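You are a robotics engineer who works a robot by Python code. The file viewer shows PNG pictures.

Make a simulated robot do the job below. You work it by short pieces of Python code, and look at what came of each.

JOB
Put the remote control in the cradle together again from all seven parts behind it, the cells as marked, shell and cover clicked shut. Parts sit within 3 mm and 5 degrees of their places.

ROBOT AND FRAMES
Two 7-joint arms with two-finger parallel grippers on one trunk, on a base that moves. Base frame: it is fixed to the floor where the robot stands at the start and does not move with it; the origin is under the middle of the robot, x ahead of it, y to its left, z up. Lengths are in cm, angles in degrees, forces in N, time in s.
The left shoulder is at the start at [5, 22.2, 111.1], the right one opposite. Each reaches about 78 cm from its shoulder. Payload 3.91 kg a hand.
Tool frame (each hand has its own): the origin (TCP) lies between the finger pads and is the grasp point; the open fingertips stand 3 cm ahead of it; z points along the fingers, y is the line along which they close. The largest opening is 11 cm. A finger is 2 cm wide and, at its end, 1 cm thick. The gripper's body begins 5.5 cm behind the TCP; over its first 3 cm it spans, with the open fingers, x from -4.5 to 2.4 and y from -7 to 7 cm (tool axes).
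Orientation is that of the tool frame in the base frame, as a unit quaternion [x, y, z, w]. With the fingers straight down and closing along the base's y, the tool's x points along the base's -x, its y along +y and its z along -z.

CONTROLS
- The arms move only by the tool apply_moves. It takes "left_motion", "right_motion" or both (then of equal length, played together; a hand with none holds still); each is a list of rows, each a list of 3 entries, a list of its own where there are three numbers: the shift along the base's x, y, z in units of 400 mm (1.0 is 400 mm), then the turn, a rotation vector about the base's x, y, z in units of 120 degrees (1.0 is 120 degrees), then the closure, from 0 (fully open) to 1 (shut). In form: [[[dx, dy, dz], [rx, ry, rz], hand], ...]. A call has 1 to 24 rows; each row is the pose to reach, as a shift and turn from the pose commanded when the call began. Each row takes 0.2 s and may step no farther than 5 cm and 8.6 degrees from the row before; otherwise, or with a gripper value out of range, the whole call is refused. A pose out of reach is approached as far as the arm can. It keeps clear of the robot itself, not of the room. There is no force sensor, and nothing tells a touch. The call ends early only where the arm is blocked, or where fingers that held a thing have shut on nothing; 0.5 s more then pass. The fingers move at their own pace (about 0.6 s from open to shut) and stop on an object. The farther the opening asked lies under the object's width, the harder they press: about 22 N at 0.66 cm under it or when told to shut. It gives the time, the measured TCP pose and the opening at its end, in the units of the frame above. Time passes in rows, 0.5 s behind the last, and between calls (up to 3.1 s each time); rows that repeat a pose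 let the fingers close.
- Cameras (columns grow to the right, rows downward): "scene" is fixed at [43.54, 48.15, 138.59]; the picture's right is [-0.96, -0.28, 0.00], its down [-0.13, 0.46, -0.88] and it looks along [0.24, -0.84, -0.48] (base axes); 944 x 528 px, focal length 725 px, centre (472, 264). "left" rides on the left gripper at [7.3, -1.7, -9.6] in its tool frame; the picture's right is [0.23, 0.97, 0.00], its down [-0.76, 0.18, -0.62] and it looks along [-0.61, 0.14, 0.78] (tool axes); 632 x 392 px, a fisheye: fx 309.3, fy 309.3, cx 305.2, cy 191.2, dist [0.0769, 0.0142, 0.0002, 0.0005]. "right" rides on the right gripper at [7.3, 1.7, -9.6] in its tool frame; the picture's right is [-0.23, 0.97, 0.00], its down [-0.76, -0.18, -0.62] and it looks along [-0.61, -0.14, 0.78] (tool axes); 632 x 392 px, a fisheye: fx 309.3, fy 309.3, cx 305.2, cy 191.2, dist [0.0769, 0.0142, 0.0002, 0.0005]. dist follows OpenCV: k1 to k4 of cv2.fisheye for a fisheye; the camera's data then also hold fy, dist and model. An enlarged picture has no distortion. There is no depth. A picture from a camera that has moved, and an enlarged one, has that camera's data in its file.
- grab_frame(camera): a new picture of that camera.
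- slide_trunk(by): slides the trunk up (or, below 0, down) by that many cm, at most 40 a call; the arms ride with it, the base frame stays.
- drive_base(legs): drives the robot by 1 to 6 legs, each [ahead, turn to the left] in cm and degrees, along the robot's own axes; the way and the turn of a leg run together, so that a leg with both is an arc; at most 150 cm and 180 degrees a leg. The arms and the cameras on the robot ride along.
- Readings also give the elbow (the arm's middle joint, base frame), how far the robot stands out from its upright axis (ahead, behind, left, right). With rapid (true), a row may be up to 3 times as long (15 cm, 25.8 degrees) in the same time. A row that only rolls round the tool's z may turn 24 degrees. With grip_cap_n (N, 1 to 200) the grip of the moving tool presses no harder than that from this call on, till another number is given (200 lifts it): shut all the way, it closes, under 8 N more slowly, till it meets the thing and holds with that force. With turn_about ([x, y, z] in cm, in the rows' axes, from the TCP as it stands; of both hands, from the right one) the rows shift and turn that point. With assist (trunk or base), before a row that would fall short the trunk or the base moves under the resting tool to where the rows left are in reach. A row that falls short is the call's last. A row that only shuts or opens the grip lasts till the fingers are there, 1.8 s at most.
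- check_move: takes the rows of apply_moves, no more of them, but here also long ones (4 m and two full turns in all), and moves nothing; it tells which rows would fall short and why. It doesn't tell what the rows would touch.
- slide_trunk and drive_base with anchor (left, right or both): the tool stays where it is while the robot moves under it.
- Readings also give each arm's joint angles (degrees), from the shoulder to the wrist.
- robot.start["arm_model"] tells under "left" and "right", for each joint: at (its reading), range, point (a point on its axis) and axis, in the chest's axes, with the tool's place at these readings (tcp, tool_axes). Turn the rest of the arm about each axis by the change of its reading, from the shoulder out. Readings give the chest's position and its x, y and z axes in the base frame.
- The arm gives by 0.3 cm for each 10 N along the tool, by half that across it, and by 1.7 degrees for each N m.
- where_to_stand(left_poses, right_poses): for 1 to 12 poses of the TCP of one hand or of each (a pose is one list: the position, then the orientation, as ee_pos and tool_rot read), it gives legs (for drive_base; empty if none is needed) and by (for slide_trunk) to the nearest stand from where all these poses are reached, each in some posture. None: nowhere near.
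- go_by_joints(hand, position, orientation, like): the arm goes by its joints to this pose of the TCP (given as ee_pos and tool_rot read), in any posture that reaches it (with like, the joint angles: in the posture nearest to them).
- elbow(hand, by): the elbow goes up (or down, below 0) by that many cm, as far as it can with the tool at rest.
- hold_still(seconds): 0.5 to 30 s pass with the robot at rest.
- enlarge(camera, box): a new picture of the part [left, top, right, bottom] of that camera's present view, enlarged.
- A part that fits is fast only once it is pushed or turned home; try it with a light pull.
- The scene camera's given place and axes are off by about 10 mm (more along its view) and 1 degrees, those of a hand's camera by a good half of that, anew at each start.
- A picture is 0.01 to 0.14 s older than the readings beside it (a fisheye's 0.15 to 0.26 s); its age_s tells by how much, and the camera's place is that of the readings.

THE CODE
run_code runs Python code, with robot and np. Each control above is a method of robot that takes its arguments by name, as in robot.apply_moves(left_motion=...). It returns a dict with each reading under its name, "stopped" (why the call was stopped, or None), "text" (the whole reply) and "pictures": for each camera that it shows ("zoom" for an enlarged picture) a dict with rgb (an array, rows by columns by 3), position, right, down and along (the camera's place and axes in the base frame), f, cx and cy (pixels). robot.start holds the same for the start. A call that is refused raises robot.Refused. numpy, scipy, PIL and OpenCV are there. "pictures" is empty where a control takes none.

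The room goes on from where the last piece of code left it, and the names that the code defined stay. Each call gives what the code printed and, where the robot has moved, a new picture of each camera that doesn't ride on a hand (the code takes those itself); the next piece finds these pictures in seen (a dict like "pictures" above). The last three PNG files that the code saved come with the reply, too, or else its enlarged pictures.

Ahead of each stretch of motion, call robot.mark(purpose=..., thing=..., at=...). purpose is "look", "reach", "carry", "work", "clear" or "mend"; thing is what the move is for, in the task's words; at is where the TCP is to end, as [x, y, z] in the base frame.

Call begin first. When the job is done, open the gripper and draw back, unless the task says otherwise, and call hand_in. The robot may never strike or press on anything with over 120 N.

Request:
begin()

```text
The code runs in /workdir/runs/start0.
clock: 0.0
left_ee_pos: [46.46, 2.86, 107.94]
left_tool_rot: [0.0, 1.0, 0.0, 0.0]
left_opening: 10.99
left_joint angles: [112.3, 13.8, -92.0, 76.3, -69.6, 98.3, -116.3]
left_elbow: [32.32, 27.34, 122.23]
right_ee_pos: [34.31, -31.34, 106.75]
right_tool_rot: [0.0, 1.0, 0.0, 0.0]
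right_opening: 11.04
right_joint angles: [-11.0, 122.9, 24.5, 116.8, -56.4, 84.8, -144.4]
right_elbow: [10.06, -46.73, 127.25]
trunk travel left (down, up): [-35.3, 13.0]
robot x, y, heading: [-0.05, 0.29, 0.3]
stands out: [51.0, 29.3, 33.4, 54.2]
chest position: [0.04, 0.04, 111.12]
chest axes: [[1.0, 0.0, 0.0], [0.0, 1.0, 0.0], [0.0, 0.0, 1.0]]
at 0 s; pictures: scene
```

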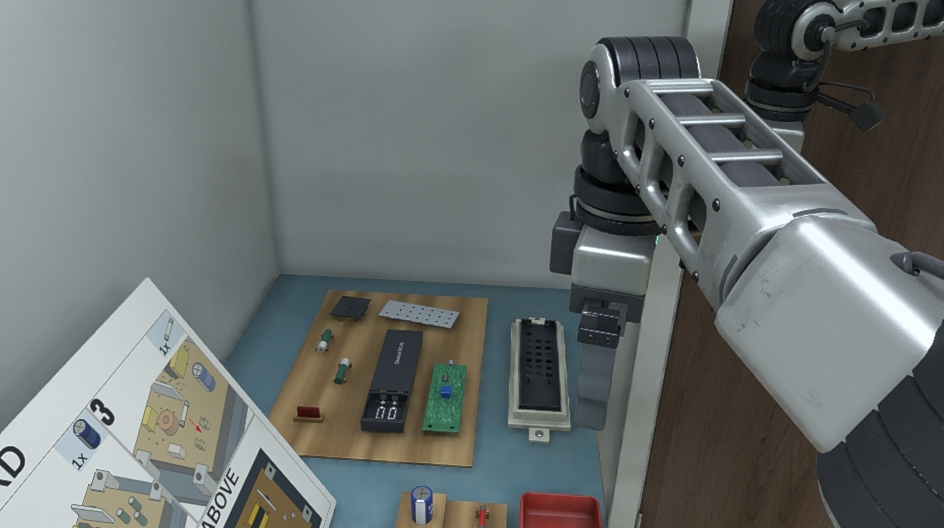

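```python
from PIL import Image
import json
def save(p,name,scale=1):
    im=Image.fromarray(p['rgb'])
    if scale!=1: im=im.resize((int(im.width*scale),int(im.height*scale)),Image.LANCZOS)
    im.save(name)
print({k:v for k,v in robot.start.items() if k not in('pictures',)})
z=robot.enlarge(camera='scene',box=[270,270,600,480])
print(z['text'])
pz=z['pictures']['zoom']; print({k:v for k,v in pz.items() if k!='rgb'}, pz['rgb'].shape)
save(pz,'z0.png')
L=robot.grab_frame(camera='left'); R=robot.grab_frame(camera='right')
print({k:v for k,v in L['pictures']['left'].items() if k!='rgb'})
save(L['pictures']['left'],'l0.png',2); save(R['pictures']['right'],'r0.png',2)
```

```text
{'stopped': None, 'text': 'clock: 0.0\nleft_ee_pos: [46.46, 2.86, 107.94]\nleft_tool_rot: [0.0, 1.0, 0.0, 0.0]\nleft_opening: 10.99\nleft_joint angles: [112.3, 13.8, -92.0, 76.3, -69.6, 98.3, -116.3]\nleft_elbow: [32.32, 27.34, 122.23]\nright_ee_pos: [34.31, -31.34, 106.75]\nright_tool_rot: [0.0, 1.0, 0.0, 0.0]\nright_opening: 11.04\nright_joint angles: [-11.0, 122.9, 24.5, 116.8, -56.4, 84.8, -144.4]\nright_elbow: [10.06, -46.73, 127.25]\ntrunk travel left (down, up): [-35.3, 13.0]\nrobot x, y, heading: [-0.05, 0.29, 0.3]\nstands out: [51.0, 29.3, 33.4, 54.2]\nchest position: [0.04, 0.04, 111.12]\nchest axes: [[1.0, 0.0, 0.0], [0.0, 1.0, 0.0], [0.0, 0.0, 1.0]]', 'clock': 0.0, 'left_ee_pos': [46.46, 2.86, 107.94], 'left_tool_rot': [0.0, 1.0, 0.0, 0.0], 'left_opening': 10.99, 'left_joint angles': [112.3, 13.8, -92.0, 76.3, -69.6, 98.3, -116.3], 'left_elbow': [32.32, 27.34, 122.23], 'right_ee_pos': [34.31, -31.34, 106.75], 'right_tool_rot': [0.0, 1.0, 0.0, 0.0], 'right_opening': 11.04, 'right_joint angles': [-11.0, 122.9, 24.5, 116.8, -56.4, 84.8, -144.4], 'right_elbow': [10.06, -46.73, 127.25], 'trunk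 travel left (down, up)': [-35.3, 13.0], 'robot x, y, heading': [-0.05, 0.29, 0.3], 'stands out': [51.0, 29.3, 33.4, 54.2], 'chest position': [0.04, 0.04, 111.12], 'chest axes': [[1.0, 0.0, 0.0], [0.0, 1.0, 0.0], [0.0, 0.0, 1.0]], 'arm_model': {'left': {'at': [112.32, 13.75, -91.99, 76.34, -69.62, 98.25, -116.31], 'range': [[-66.0, 170.0], [-23.0, 147.0], [-147.0, 147.0], [2.0, 144.0], [-164.0, 164.0], [-115.0, 115.0], [-172.0, 172.0]], 'point': [[5.0, 15.78, 0.0], [5.0, 22.22, 0.0], [13.02, 24.35, 3.29], [32.21, 27.36, 11.09], [37.89, 20.1, 13.11], [46.48, 2.73, 15.92], [46.48, 2.73, 10.42]], 'axis': [[0.0, -1.0, 0.0], [-0.3798, 0.0, 0.9251], [-0.8986, -0.2377, -0.3689], [0.3719, 0.0338, -0.9277], [-0.4386, 0.8871, -0.1435], [0.8964, 0.4432, 0.0001], [0.0, -0.0001, 1.0]], 'slides': [False, False, False, False, False, False, False], 'tcp': [46.48, 2.73, -3.08], 'tool_axes': [[-1.0, 0.0001, 0.0], [0.0001, 1.0, 0.0001], [0.0, 0.0001, -1.0]]}, 'right': {'at': [-10.99, 122.88, 24.47, 116.83, -56.37, 84.77, -144.41], 'range': [[-66.0, 170.0], [-23.0, 147.0], [-147.0, 147.0], [2.0, 144.0], [-164.0, 164.0], [-115.0, 115.0], [-172.0, 172.0]], 'point': [[5.0, -15.78, 0.0], [5.0, -22.22, 0.0], [5.92, -29.72, 4.76], [10.0, -46.77, 16.2], [18.51, -42.72, 16.46], [34.37, -31.37, 14.69], [34.37, -31.37, 9.19]], 'axis': [[0.0, -1.0, 0.0], [-0.9817, 0.0, 0.1906], [0.1035, -0.8398, 0.5329], [-0.2609, 0.4941, 0.8293], [0.8098, 0.5797, -0.0907], [-0.5821, 0.8131, 0.0003], [0.0003, 0.0005, -1.0]], 'slides': [False, False, False, False, False, False, False], 'tcp': [34.38, -31.36, -4.31], 'tool_axes': [[-1.0, -0.0002, -0.0003], [-0.0002, 1.0, 0.0005], [0.0003, 0.0005, -1.0]]}}}
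2.51 times; it has an f, cx and cy of its own
{'position': array([ 43.54,  48.15, 138.59]), 'right': array([-0.9608, -0.2773,  0.    ]), 'down': array([-0.1325,  0.4591, -0.8784]), 'along': array([ 0.2436, -0.844 , -0.4778]), 'f': 1823.7, 'cx': 565.0, 'cy': -15.1, 'age_s': 0.079} (528, 944, 3)
{'position': array([ 39.2 ,   0.92, 117.54]), 'right': array([-2.288e-01,  9.735e-01, -3.000e-04]), 'down': array([0.7613, 0.179 , 0.6232]), 'along': array([ 0.6067,  0.1423, -0.782 ]), 'f': 309.3, 'cx': 305.2, 'cy': 191.2, 'fy': 309.3, 'dist': array([0.0769, 0.0142, 0.0002, 0.0005]), 'model': 'fisheye', 'age_s': 0.211}
at 0 s; pictures: z0.png, l0.png, r0.png
```

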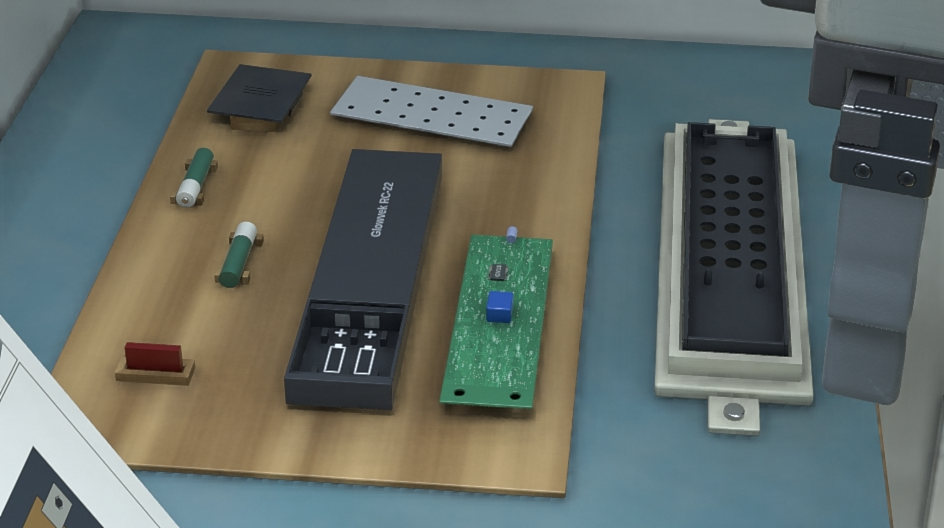

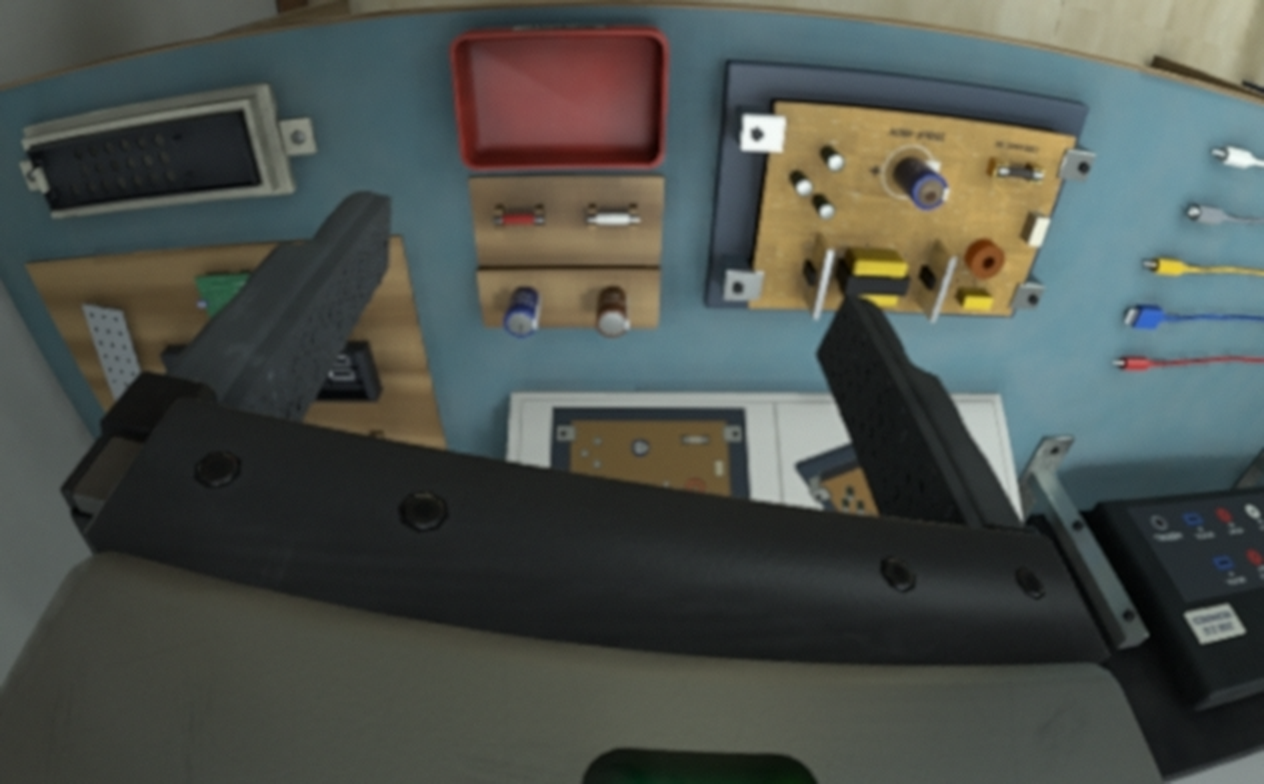

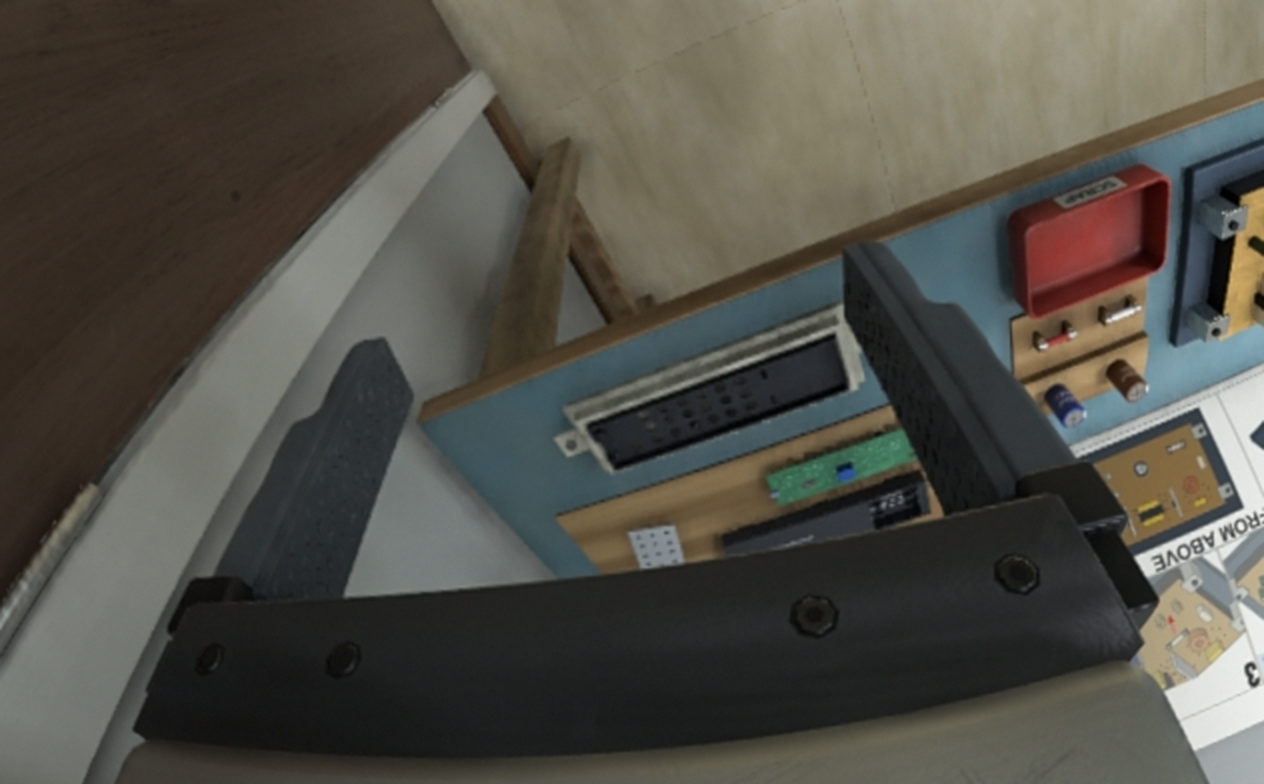

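```python
def zoom(cam,box,name,scale=1):
    z=robot.enlarge(camera=cam,box=box); p=z['pictures']['zoom']; save(p,name,scale); return p
Z={}
Z['cr_far']=zoom('scene',[470,305,610,385],'a.png')
Z['cr_near']=zoom('scene',[470,370,610,450],'b.png')
Z['pcb']=zoom('scene',[345,355,495,440],'c.png')
for k,p in Z.items(): print(k,p['f'],p['cx'],p['cy'])
```

```text
cr_far 4787.2 23.2 -270.6
cr_near 4787.2 23.2 -699.6
pcb 4505.6 795.0 -565.3
at 0 s; pictures: a.png, b.png, c.png
```

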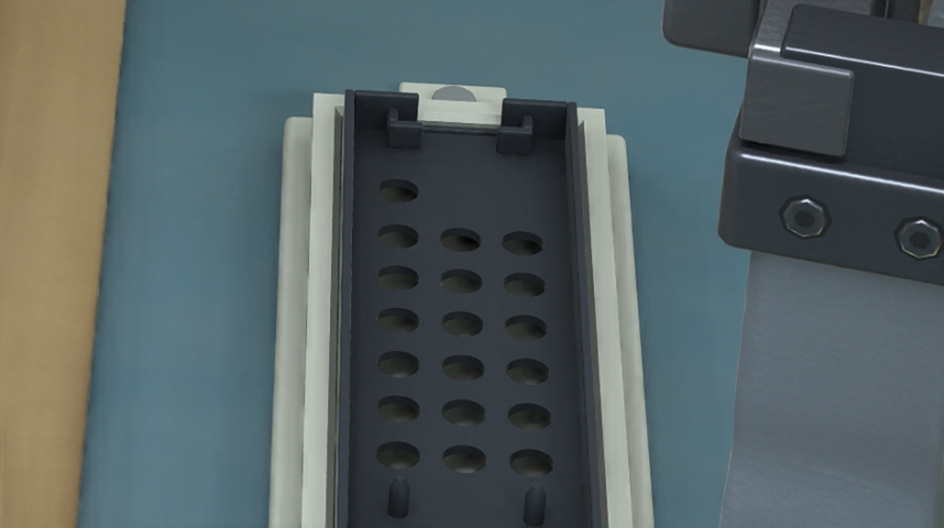

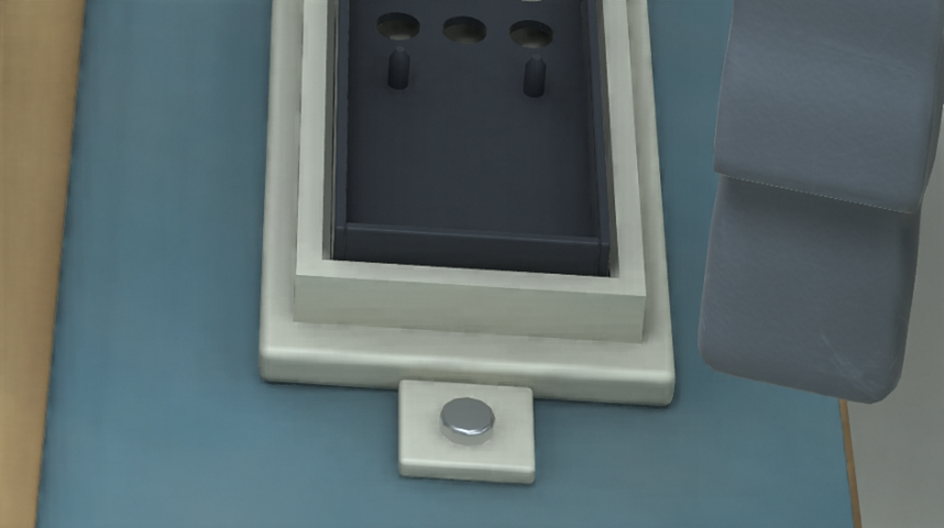

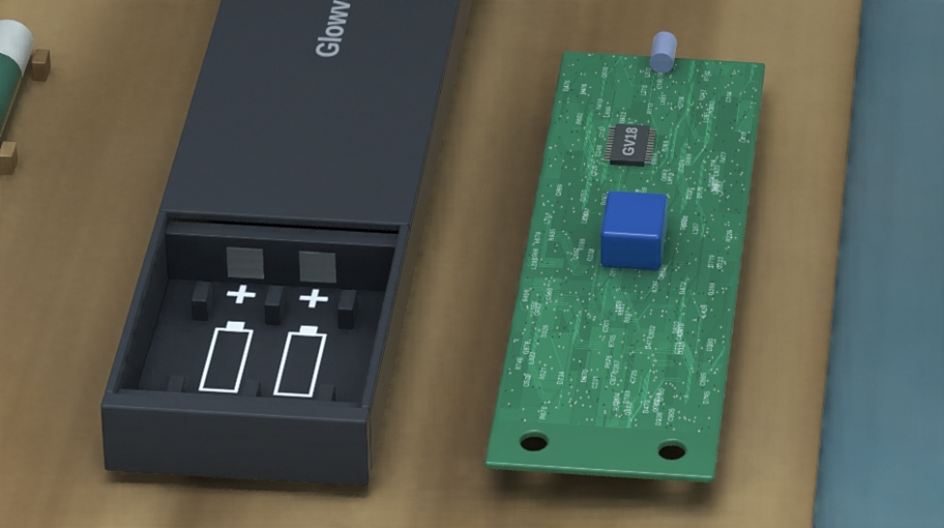

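```python
Z['mat']=zoom('scene',[325,275,470,355],'a.png')
Z['cells']=zoom('scene',[280,315,420,395],'b.png')
Z['win']=zoom('scene',[275,365,415,445],'c.png')
for k,p in Z.items(): print(k,p['f'],p['cx'],p['cy'])
```

```text
cr_far 4787.2 23.2 -270.6
cr_near 4787.2 23.2 -699.6
pcb 4505.6 795.0 -565.3
mat 4722.2 957.0 -68.0
cells 4787.2 1277.2 -336.6
win 4787.2 1310.2 -666.6
at 0 s; pictures: a.png, b.png, c.png
```

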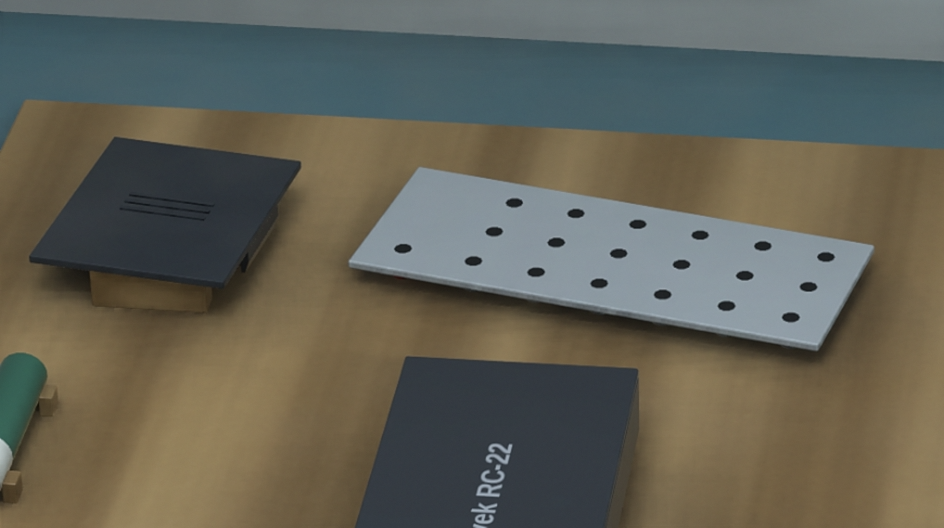

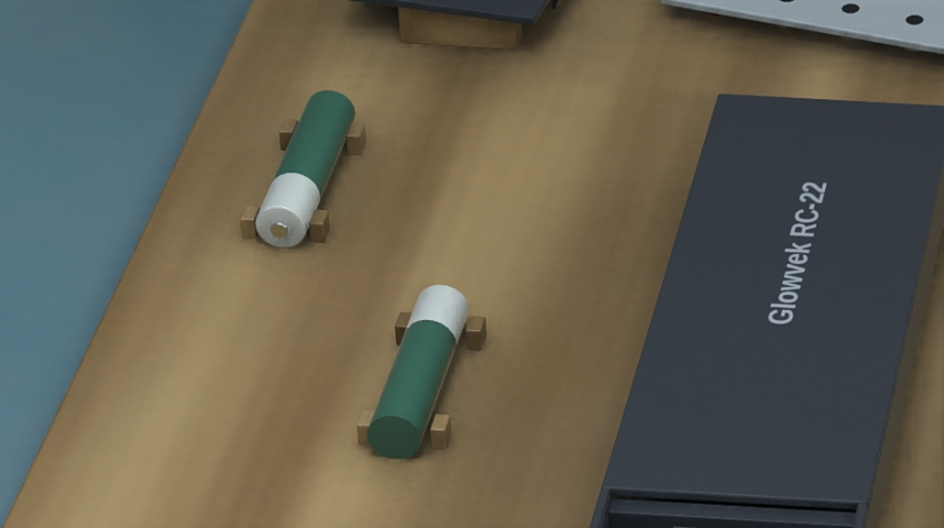

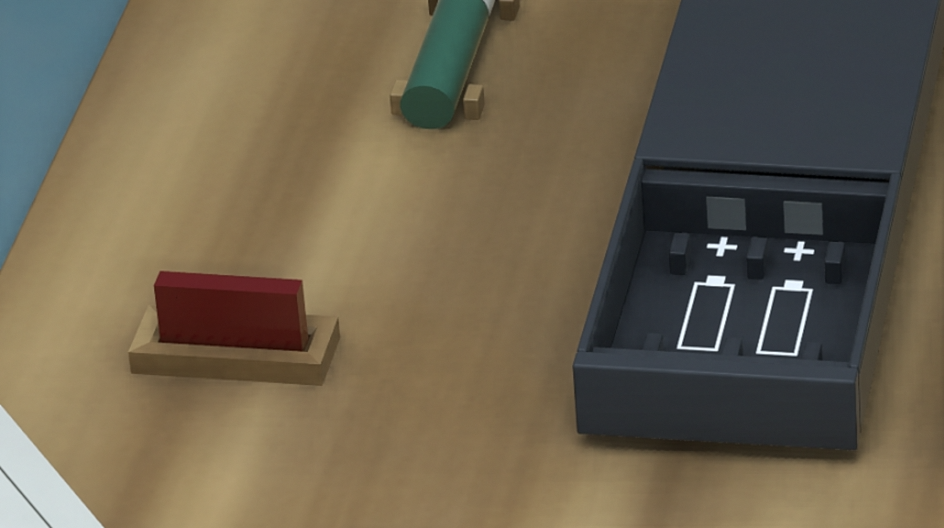

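```python
Z['L_cr']=zoom('left',[0,20,170,125],'a.png')
Z['R_cr']=zoom('right',[270,140,440,245],'b.png')
Z['R_pcb']=zoom('right',[300,190,480,300],'c.png')
for k in ['L_cr','R_cr','R_pcb']:
    print({a:b for a,b in Z[k].items() if a!='rgb'},Z[k]['rgb'].shape)
```

```text
{'position': array([ 39.2 ,   0.92, 117.54]), 'right': array([-2.288e-01,  9.735e-01, -3.000e-04]), 'down': array([0.7613, 0.179 , 0.6232]), 'along': array([ 0.6067,  0.1423, -0.782 ]), 'f': 640.4, 'cx': 929.7, 'cy': 649.5, 'age_s': 0.211} (632, 632, 3)
{'position': array([ 27.14, -29.67, 116.31]), 'right': array([0.2259, 0.9742, 0.0013]), 'down': array([ 0.7613, -0.1774,  0.6237]), 'along': array([ 0.6078, -0.1399, -0.7817]), 'f': 1095.7, 'cx': 126.2, 'cy': 311.0, 'age_s': 0.187} (632, 632, 3)
{'position': array([ 27.14, -29.67, 116.31]), 'right': array([0.2259, 0.9742, 0.0013]), 'down': array([ 0.7613, -0.1774,  0.6237]), 'along': array([ 0.6078, -0.1399, -0.7817]), 'f': 966.2, 'cx': 16.7, 'cy': 126.3, 'age_s': 0.187} (632, 632, 3)
at 0 s; pictures: a.png, b.png, c.png
```

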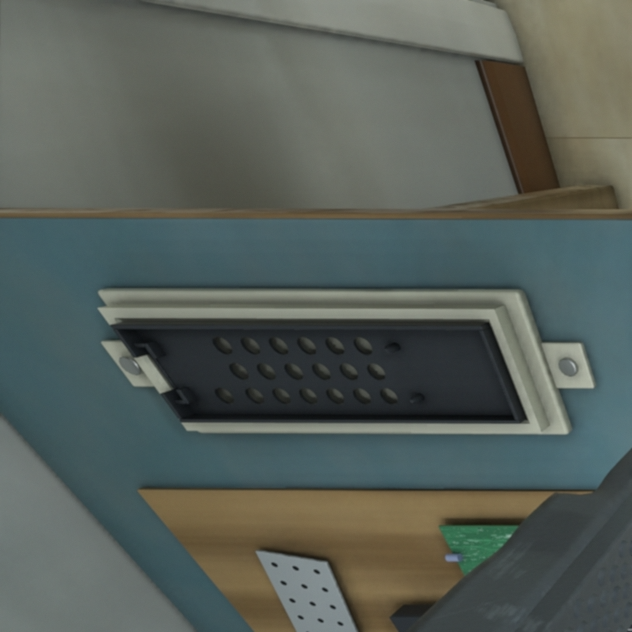

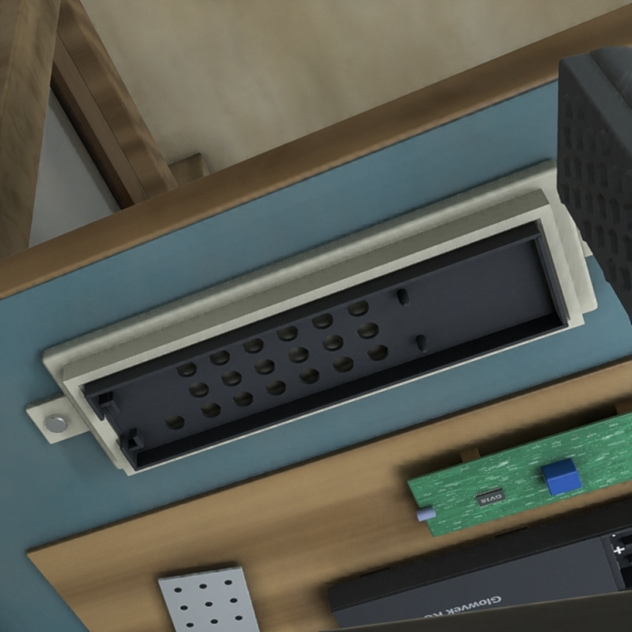

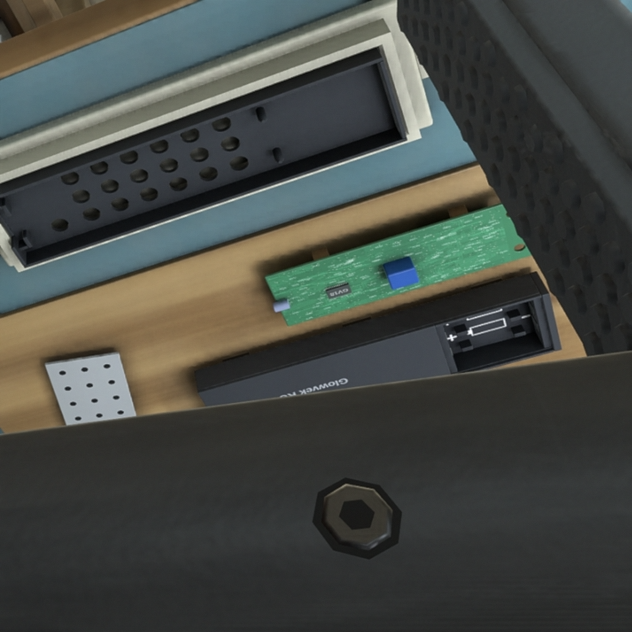

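```python
import cv2
from scipy.spatial.transform import Rotation as Rot
np.set_printoptions(precision=3,suppress=True,linewidth=150)
def ray(p,u,v):
    if p.get('model')=='fisheye':
        K=np.array([[p['f'],0,p['cx']],[0,p['fy'],p['cy']],[0,0,1.]])
        x,y=cv2.fisheye.undistortPoints(np.array([[[u,v]]],float),K,np.array(p['dist'],float)).ravel()
    else: x,y=(u-p['cx'])/p['f'],(v-p['cy'])/p['f']
    d=np.array(p['right'])*x+np.array(p['down'])*y+np.array(p['along'])
    return np.array(p['position'],float),d/np.linalg.norm(d)
def onz(p,u,v,z):
    o,d=ray(p,u,v); return o+d*(z-o[2])/d[2]
def tri(*obs):
    A=np.zeros((3,3));b=np.zeros(3);rs=[ray(*o) for o in obs]
    for o,d in rs:
        M=np.eye(3)-np.outer(d,d);A+=M;b+=M@o
    X=np.linalg.solve(A,b)
    return X,np.array([np.linalg.norm(np.cross(X-o,d)) for o,d in rs])
def proj(p,X):
    X=np.atleast_2d(np.array(X,float))-np.array(p['position'])
    c=np.stack([X@p['right'],X@p['down'],X@p['along']],1)
    if p.get('model')=='fisheye':
        r=np.hypot(c[:,0],c[:,1]);th=np.arctan2(r,c[:,2]);k=p['dist']
        td=th*(1+k[0]*th**2+k[1]*th**4+k[2]*th**6+k[3]*th**8)
        return np.stack([p['cx']+p['f']*td*c[:,0]/r,p['cy']+p['fy']*td*c[:,1]/r],1)
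    return np.stack([p['cx']+p['f']*c[:,0]/c[:,2],p['cy']+p['f']*c[:,1]/c[:,2]],1)
Z['z0']=pz
print('lone hole',tri((Z['cr_far'],398,190),(Z['L_cr'],224,395),(Z['R_cr'],175,422)))
print('hole last +x',tri((Z['cr_far'],398,455),(Z['L_cr'],389,396),(Z['R_cr'],377,353)))
print('screw near',tri((Z['cr_near'],467,415),(Z['L_cr'],568,367)))
print('screw far',tri((Z['L_cr'],128,365),(Z['R_cr'],56,424)))
print('board corner',tri((pz,606,71),(Z['L_cr'],139,489),(Z['R_cr'],27,552)))
print('mat corner far',tri((Z['mat'],874,245),(Z['L_cr'],257,550),(Z['R_cr'],160,579)))
print('mat corner near',tri((Z['mat'],818,346),(Z['L_cr'],327,561),(Z['R_cr'],243,568)))
print('pcb corner',tri((Z['pcb'],765,63),(Z['L_cr'],440,526),(Z['R_cr'],408,481)))
print('shell rim near +x',tri((Z['cr_near'],335,226),(Z['L_cr'],522,421),(Z['R_cr'],566,326)))
print('shell rim near -x',tri((Z['cr_near'],609,241),(Z['L_cr'],483,322),(Z['R_cr'],540,232)))
print('shell rim far +x',tri((Z['cr_far'],346,91),(Z['L_cr'],180,421),(Z['R_cr'],135,470)))
print('shell rim far -x',tri((Z['cr_far'],576,102),(Z['L_cr'],112,324),(Z['R_cr'],83,394)))
```

```text
lone hole (array([ 59.314, -34.734,  81.853]), array([0.071, 0.856, 0.896]))
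hole last +x (array([ 57.386, -25.905,  81.78 ]), array([0.055, 0.868, 0.916]))
screw near (array([ 53.617, -16.258,  80.677]), array([0.448, 0.448]))
screw far (array([ 59.306, -40.127,  80.799]), array([0.844, 0.844]))
board corner (array([ 67.575, -43.802,  80.746]), array([0.195, 0.991, 0.856]))
mat corner far (array([ 70.288, -37.693,  81.431]), array([0.217, 1.035, 0.842]))
mat corner near (array([ 70.259, -33.516,  81.424]), array([0.179, 1.083, 0.919]))
pcb corner (array([ 65.384, -25.205,  81.835]), array([0.131, 0.994, 0.887]))
shell rim near +x (array([ 56.924, -18.618,  82.593]), array([0.073, 0.999, 0.927]))
shell rim near -x (array([ 52.094, -19.633,  82.616]), array([0.051, 0.966, 0.923]))
shell rim far +x (array([ 60.951, -36.88 ,  82.711]), array([0.075, 0.842, 0.886]))
shell rim far -x (array([ 56.201, -37.986,  82.591]), array([0.119, 0.813, 0.874]))
at 0 s; pictures: none, as the robot has not moved
```

```python
S0=robot.start['pictures']['scene']; L0=L['pictures']['left']; R0=R['pictures']['right']
a=np.radians(12.4); U=np.array([np.cos(a),np.sin(a),0]); V=np.array([-np.sin(a),np.cos(a),0])
def uv(X): return np.array([X@U,X@V,X[2]])
for n,(p,u,v,z) in dict(cover=(Z['mat'],167,208,82),mat=(Z['mat'],612,253,81.4),cellA=(Z['cells'],305,168,81.2),cellB=(Z['cells'],418,372,81.2),win=(Z['win'],230,280,82.2),
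   cube=(Z['pcb'],636,213,82.8),shell=(pz,366,255,82.7),tab_far_corner=(S0,280,274,80),tab_far2=(S0,565,289,80),tab_front=(S0,600,450,80),tab_front2=(S0,607,527,80),
   R_corner=(R0,210,210,80),R_edge=(R0,631,50,80),bc1=(pz,205,50,80.7),bc2=(pz,606,71,80.7),bc3=(pz,566,491,80.7),
   floor1=(R0,243,55,0),floor2=(R0,305,162,0),
   sign1=(L0,256,197,80),sign2=(L0,500,198,80), sign1s=(S0,336,500,80)).items():
    X=onz(p,u,v,z); print(n,X,uv(X))
def Q(yaw,tilt=0):
    return (Rot.from_euler('z',yaw,degrees=True)*Rot.from_quat([0,1,0,0])*Rot.from_euler('y',tilt,degrees=True))
```

```text
cover [ 85.954 -34.282  82.   ] [ 76.588 -51.94   82.   ]
mat [ 75.969 -36.174  81.4  ] [ 66.429 -51.643  81.4  ]
cellA [ 86.277 -26.234  81.2  ] [ 78.631 -44.149  81.2  ]
cellB [ 80.971 -20.424  81.2  ] [ 74.696 -37.335  81.2  ]
win [ 81.122 -11.629  82.2  ] [ 76.733 -28.778  82.2  ]
cube [ 66.104 -18.751  82.8  ] [ 60.536 -32.508  82.8  ]
shell [ 73.771 -20.414  82.7  ] [ 67.667 -35.779  82.7  ]
tab_far_corner [102.872 -43.251  80.   ] [ 91.185 -64.332  80.   ]
tab_far2 [ 56.898 -51.453  80.   ] [ 44.522 -62.471  80.   ]
tab_front [ 46.878 -16.452  80.   ] [ 42.252 -26.135  80.   ]
tab_front2 [44.77  -5.497 80.   ] [ 42.545 -14.983  80.   ]
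R_corner [ 55.668 -52.073  80.   ] [ 43.188 -62.812  80.   ]
R_edge [40.532 15.916 80.   ] [43.004  6.841 80.   ]
bc1 [ 92.263 -39.724  80.7  ] [ 81.581 -58.61   80.7  ]
bc2 [ 67.592 -44.22   80.7  ] [ 56.519 -57.703  80.7  ]
bc3 [60.091 -9.353 80.7  ] [ 56.681 -22.039  80.7  ]
floor1 [ 49.114 -58.386   0.   ] [ 35.431 -67.571   0.   ]
floor2 [101.241 -46.79    0.   ] [ 88.831 -67.438   0.   ]
sign1 [71.257  0.423 80.   ] [ 69.686 -14.889  80.   ]
sign2 [61.961 41.48  80.   ] [69.423 27.208 80.   ]
sign1s [72.746 -1.156 80.   ] [ 70.8  -16.75  80.  ]
at 0 s; pictures: none, as the robot has not moved
```

```python
def W(u,v,z): return U*u+V*v+np.array([0,0,z])
def onv(p,px,py,v):
    o,d=ray(p,px,py); return o+d*(v-o@V)/(d@V)
print('sign top',uv(onv(S0,148,278,-15.5)), uv(onv(S0,336,500,-15.5)))
poses=[]
for (u,v,z,yaw) in [(76.6,-52,84,-77.6),(76.6,-52,92,-77.6),(66.4,-51.6,84,5),(78.6,-44,84,-257.6),(78.6,-44,92,-257.6),(74.7,-37.3,84,-77.6),(76.7,-28.8,84,-77.6),(49.2,-39.7,85,-77.6),(49.2,-49,85,-77.6),(49.2,-33,92,-77.6)]:
    poses.append(list(W(u,v,z))+list(Q(yaw).as_quat()))
r=robot.where_to_stand(right_poses=poses); print(r['text'])
AM=robot.start['arm_model']
def fk(side,q):
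    m=AM[side]; Rm=np.eye(3); t=np.zeros(3); pts=[]
    for i in range(7):
        p=np.array(m['point'][i]); ax=np.array(m['axis'][i]); ax=ax/np.linalg.norm(ax)
        pts.append(Rm@p+t)
        Ri=Rot.from_rotvec(ax*np.radians(q[i]-m['at'][i])).as_matrix()
        t=Rm@(p-Ri@p)+t; Rm=Rm@Ri
    return Rm@np.array(m['tcp'])+t, Rm@np.array(m['tool_axes']).T, np.array(pts)
for s in ['left','right']:
    P=np.array(AM[s]['point']); print(np.linalg.norm(P[3]-P[1]),np.linalg.norm(P[5]-P[3]))
print(fk('right',[0,0,0,0,0,0,0]))
```

```text
sign top [ 84.689 -15.5   107.217] [ 70.388 -15.5    81.346]
legs: [[0.0, -26.6], [33.54, 0.0], [0.0, 41.6]]
by: 10.0
29.829378136327286 28.872109379122264
29.835255990187182 28.867576967941037
(array([  5.015, -22.205, -77.567]), array([[-1.,  0.,  0.],
       [ 0.,  1.,  0.],
       [-0.,  0., -1.]]), array([[  5.   , -15.78 ,   0.   ],
       [  5.   , -22.22 ,   0.   ],
       [  4.996, -22.22 ,  -8.931],
       [  7.001, -22.218, -29.768],
       [  5.01 , -22.215, -38.984],
       [  5.006, -22.211, -58.567],
       [  5.009, -22.209, -64.067]]))
at 0 s; pictures: scene
```

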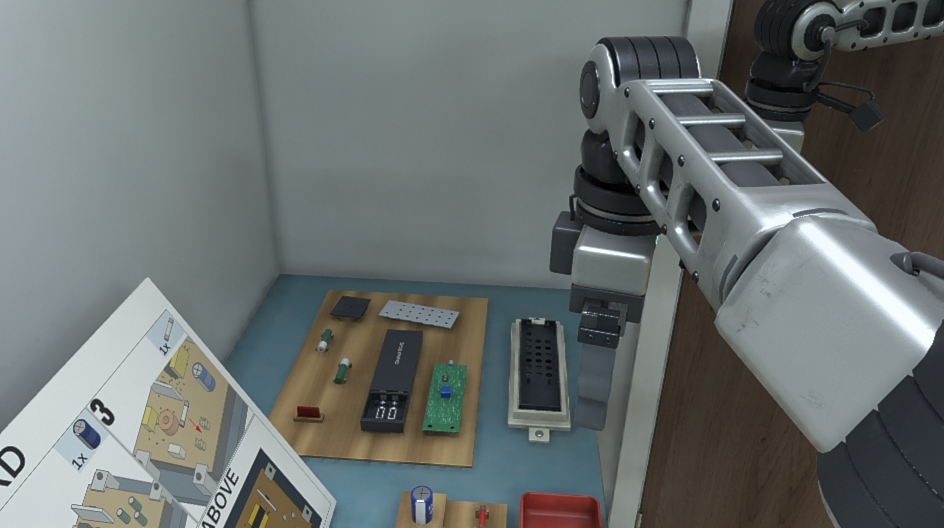

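```python
M=np.array([onz(Z['mat'],*c,81.43) for c in [(419,167),(874,245),(818,346),(349,262)]])
print([uv(m) for m in M], np.linalg.norm(M-np.roll(M,1,0),axis=1))
for n,p,cs,z in [('cover',Z['mat'],[(115,137),(301,161),(223,279),(30,258)],81.9),('pcb',Z['pcb'],[(564,52),(765,63),(714,477),(487,462)],81.8),
   ('shell',pz,[(352,150),(442,154),(393,385),(286,375)],82.9),('win',Z['win'],[(159,271),(303,280),(298,292),(154,283)],82.3),
   ('cube',Z['pcb'],[(609,192),(667,195),(663,234),(603,231)],82.8)]:
    M=np.array([onz(p,*c,z) for c in cs]); print(n,np.array([uv(m) for m in M]), np.linalg.norm(M-np.roll(M,1,0),axis=1))
def stand_check(sx,sy,sh,side,plist):
    Rb=Rot.from_euler('z',sh,degrees=True); p0=np.array(robot.start[side+'_ee_pos']); R0_=Rot.from_quat([0,1,0,0]); rows=[]
    for P,Rr in plist:
        Pl=Rb.inv().apply(P-np.array([sx,sy,0])); Rl=Rb.inv()*Rr
        rows.append([list((Pl-p0)/40),list((Rl*R0_.inv()).as_rotvec(degrees=True)/120),0])
    return robot.check_move(**{side+'_motion':rows})
pl=[(W(u,v,z),Q(y)) for (u,v,z,y) in [(60,-48,95,5),(66.4,-51.6,84,2),(66.4,-51.6,90,2),(49.2,-42,90,-77.6),(49.2,-42,85,-77.6),(76.7,-28.8,90,-77.6),(76.7,-28.8,84,-77.6),(49.2,-33,93,-77.6),(49.2,-33,86,-77.6),(76.6,-52,92,-77.6),(76.6,-52,84,-77.6),(78.6,-44,92,-160),(78.6,-44,84,-257.6)]]
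r=stand_check(22.5,-1,12.4,'right',pl); print(r)
```

```text
[array([ 71.37 , -54.998,  81.43 ]), array([ 60.561, -52.312,  81.43 ]), array([ 61.451, -48.135,  81.43 ]), array([ 72.265, -50.842,  81.43 ])] [ 4.251 11.137  4.271 11.148]
cover [[ 78.496 -55.106  81.9  ]
 [ 73.977 -54.323  81.9  ]
 [ 74.765 -49.243  81.9  ]
 [ 79.233 -49.819  81.9  ]] [5.338 4.586 5.141 4.505]
pcb [[ 62.702 -39.035  81.8  ]
 [ 58.448 -38.923  81.8  ]
 [ 58.492 -26.13   81.8  ]
 [ 62.736 -26.266  81.8  ]] [12.769  4.255 12.793  4.246]
shell [[ 69.895 -44.852  82.9  ]
 [ 64.926 -44.781  82.9  ]
 [ 64.827 -25.937  82.9  ]
 [ 69.826 -26.3    82.9  ]] [18.553  4.97  18.844  5.012]
win [[ 78.038 -28.823  82.3  ]
 [ 75.375 -28.745  82.3  ]
 [ 75.383 -28.412  82.3  ]
 [ 78.036 -28.49   82.3  ]] [0.334 2.664 0.333 2.655]
cube [[ 61.132 -33.131  82.8  ]
 [ 59.978 -33.111  82.8  ]
 [ 59.947 -31.893  82.8  ]
 [ 61.127 -31.91   82.8  ]] [1.222 1.155 1.218 1.18 ]
{'stopped': None, 'text': 'right hand would fall short: row 13 (row 13: joint 7 at its end (1 is at the shoulder); short by 2.7 cm and 89.0 degrees; another posture of the arm reaches the last pose; with assist the robot looks for a place from which the rows are in reach)', 'right hand would fall short': 'row 13 (row 13: joint 7 at its end (1 is at the shoulder); short by 2.7 cm and 89.0 degrees; another posture of the arm reaches the last pose; with assist the robot looks for a place from which the rows are in reach)', 'pictures': {}}
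at 0 s; pictures: scene
```

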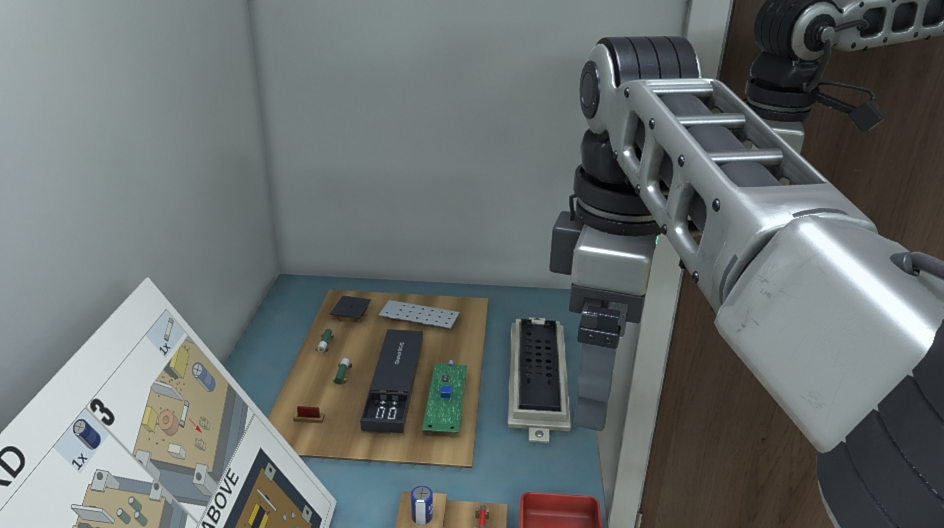

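```python
def stand_check2(sx,sy,sh,side,plist):
    Rb=Rot.from_euler('z',sh,degrees=True); p0=np.array(robot.start[side+'_ee_pos']); rows=[]
    for (u,v,z,y) in plist:
        Pl=Rb.inv().apply(W(u,v,z)-np.array([sx,sy,0]))
        rows.append([list((Pl-p0)/40),[0,0,(y-sh)/120],0])
    return robot.check_move(**{side+'_motion':rows})
print(stand_check2(22.5,-1,12.4,'right',[(60,-48,95,0),(66.4,-51.6,84,-1.6),(49.2,-33,93,-77.6),(78.6,-44,92,-257.6),(78.6,-44,84,-257.6)])['text'])
# camera in tool frame (nominal)
def cam_in_tool(p,pos,quat):
    Rt=Rot.from_quat(quat).as_matrix(); C=np.stack([p['right'],p['down'],p['along']],1)
    return Rt.T@(p['position']-np.array(pos)), Rt.T@C
tL,CL=cam_in_tool(L0,robot.start['left_ee_pos'],robot.start['left_tool_rot']); print(tL,CL)
tR,CR=cam_in_tool(R0,robot.start['right_ee_pos'],robot.start['right_tool_rot']); print(tR,CR)
def simcam(base,t,C,P,Rr):
    p=dict(base); Rm=Rr.as_matrix(); p['position']=P+Rm@t; A=Rm@C; p['right'],p['down'],p['along']=A.T; return p
def rect(u,v,du,dv,z): return np.array([W(u-du,v-dv,z),W(u+du,v-dv,z),W(u+du,v+dv,z),W(u-du,v+dv,z)])
ims=[]
cands=[(42,-8,98,-30,35),(41,-12,96,-45,30),(42,-10,96,-60,30),(42,-5,98,-20,35)]
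def leftpose(u,v,z,yaw,tilt):
    d=W(49.2,-40,0)-W(u,v,0); d/=np.linalg.norm(d); ax=np.cross([0,0,-1],d)
    return W(u,v,z),Rot.from_rotvec(ax*np.radians(tilt))*Q(yaw)
for c in cands:
    P,Rr=leftpose(*c)
    print(c,stand_check(22.5,-1,12.4,'left',[(P,Rr)])['text'])
    p=simcam(L0,tL,CL,P,Rr); print(uv(p['position']),uv(P-19*Rr.as_matrix()[:,2]))
    im=L0['rgb'].copy()
    cv2.polylines(im,[proj(p,rect(49.2,-39.7,2.5,9.4,82.6)).astype(np.int32),proj(p,rect(69,-40,12.5,18,80.7)).astype(np.int32)],True,(255,255,0),2); ims.append(im)
Image.fromarray(np.vstack([np.hstack(ims[:2]),np.hstack(ims[2:])])).save('a.png')
```

```text
right hand would fall short: row 5 (row 5: joint 1, 2 at its end (1 is at the shoulder); short by 7.9 cm and 0.0 degrees; another posture of the arm reaches the last pose; with assist the robot looks for a place from which the rows are in reach)
[ 7.26 -1.94 -9.6 ] [[ 0.229 -0.761 -0.607]
 [ 0.974  0.179  0.142]
 [ 0.    -0.623  0.782]]
[ 7.17  1.67 -9.56] [[-0.226 -0.761 -0.608]
 [ 0.974 -0.177 -0.14 ]
 [-0.001 -0.624  0.782]]
(42, -8, 98, -30, 35) left hand would fall short: row 1 (row 1: joint 4 at its end (1 is at the shoulder); short by 3.4 cm and 7.0 degrees; the last pose is in reach with the trunk moved by -15.0 cm; with assist the robot looks for a place from which the rows are in reach)
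[ 34.314  -0.02  103.086] [ 39.608   2.632 113.564]
(41, -12, 96, -45, 30) every row is in reach
[ 34.347  -3.149 101.101] [ 38.33   -2.883 112.454]
(42, -10, 96, -60, 30) every row is in reach
[ 37.057   0.076 100.763] [ 39.783  -0.762 112.454]
(42, -5, 98, -20, 35) left hand would fall short: row 1 (row 1: joint 4 at its end (1 is at the shoulder); short by 5.1 cm and 9.0 degrees; the last pose is in reach with the trunk moved by -15.0 cm; with assist the robot looks for a place from which the rows are in reach)
[ 33.854   1.999 103.77 ] [ 39.804   5.674 113.564]
at 0 s; pictures: scene, a.png
```

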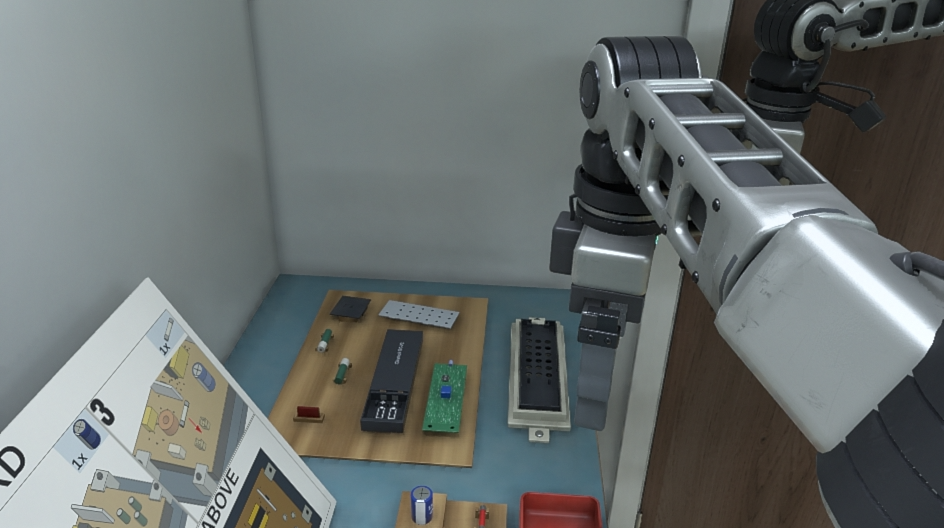

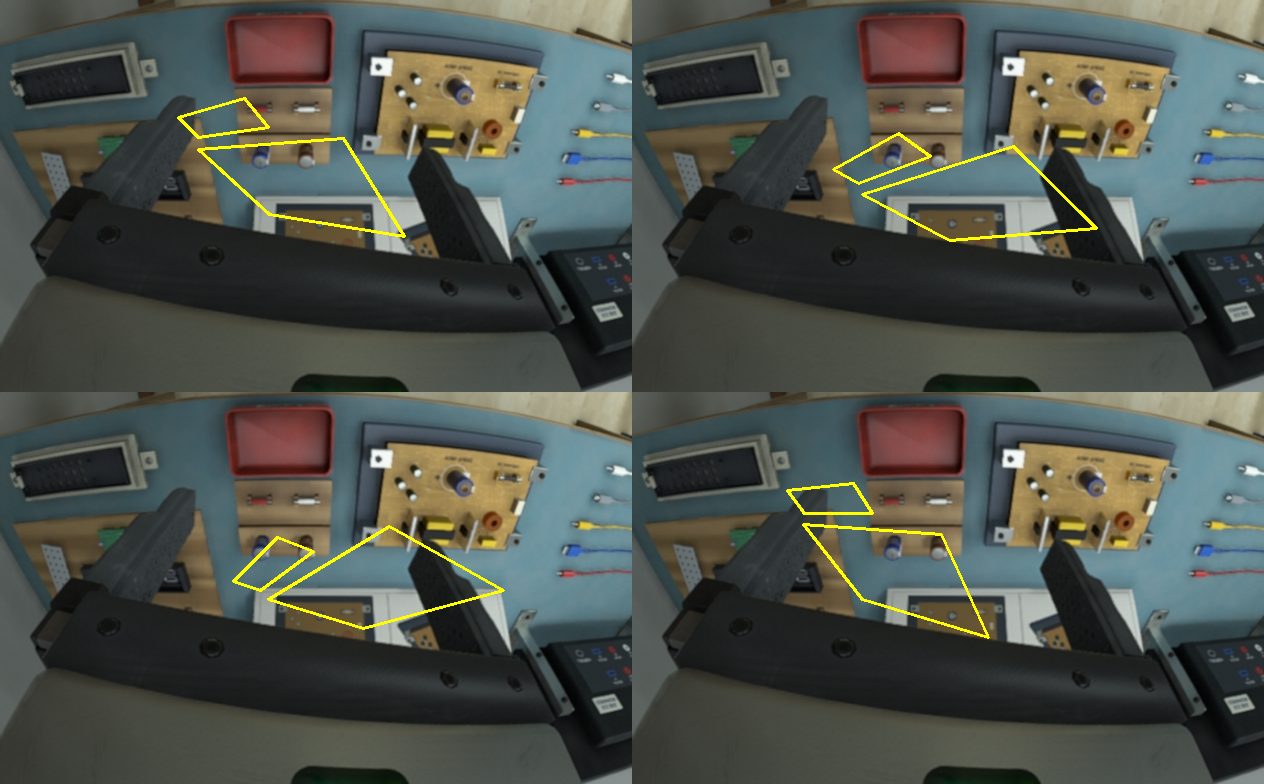

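```python
robot.mark(purpose='reach',thing='parts of the remote control',at=[62.7,-23.2,106.8])
r=robot.drive_base(legs=[[22.5,0],[0,12.4]])
print(r['text'])
def grab(c): return robot.grab_frame(camera=c)['pictures'][c]
R1=grab('right');L1=grab('left')
print(cam_in_tool(R1,r['right_ee_pos'],r['right_tool_rot']),cam_in_tool(L1,r['left_ee_pos'],r['left_tool_rot']))
print(r['right_tool_rot'])
save(R1,'a.png',2);save(L1,'b.png',2); r1=r
```

```text
clock: 2.6
left_ee_pos: [68.0, 12.78, 108.04]
left_tool_rot: [-0.11, 0.994, 0.0, 0.0]
left_opening: 10.99
left_joint angles: [112.3, 13.7, -91.9, 76.3, -69.6, 98.3, -116.3]
left_elbow: [48.53, 33.76, 122.08]
right_ee_pos: [63.61, -23.1, 106.67]
right_tool_rot: [-0.11, 0.994, 0.0, 0.001]
right_opening: 11.04
right_joint angles: [-11.0, 122.9, 24.5, 116.8, -56.4, 84.8, -144.4]
right_elbow: [43.01, -43.32, 127.51]
trunk travel left (down, up): [-35.3, 13.0]
robot x, y, heading: [23.1, 0.24, 12.7]
stands out: [51.0, 29.3, 33.4, 54.3]
chest position: [23.26, -0.15, 111.09]
chest axes: [[0.9757, 0.2192, 0.0001], [-0.2192, 0.9757, 0.0004], [0.0, -0.0004, 1.0]]
(array([ 7.19 ,  1.716, -9.605]), array([[-0.227, -0.763, -0.605],
       [ 0.974, -0.178, -0.141],
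       [-0.   , -0.621,  0.784]])) (array([ 7.455, -1.711, -9.55 ]), array([[ 0.227, -0.762, -0.606],
       [ 0.974,  0.178,  0.141],
       [ 0.   , -0.623,  0.783]]))
[-0.11, 0.994, 0.0, 0.001]
at 3 s; pictures: scene, a.png, b.png
```

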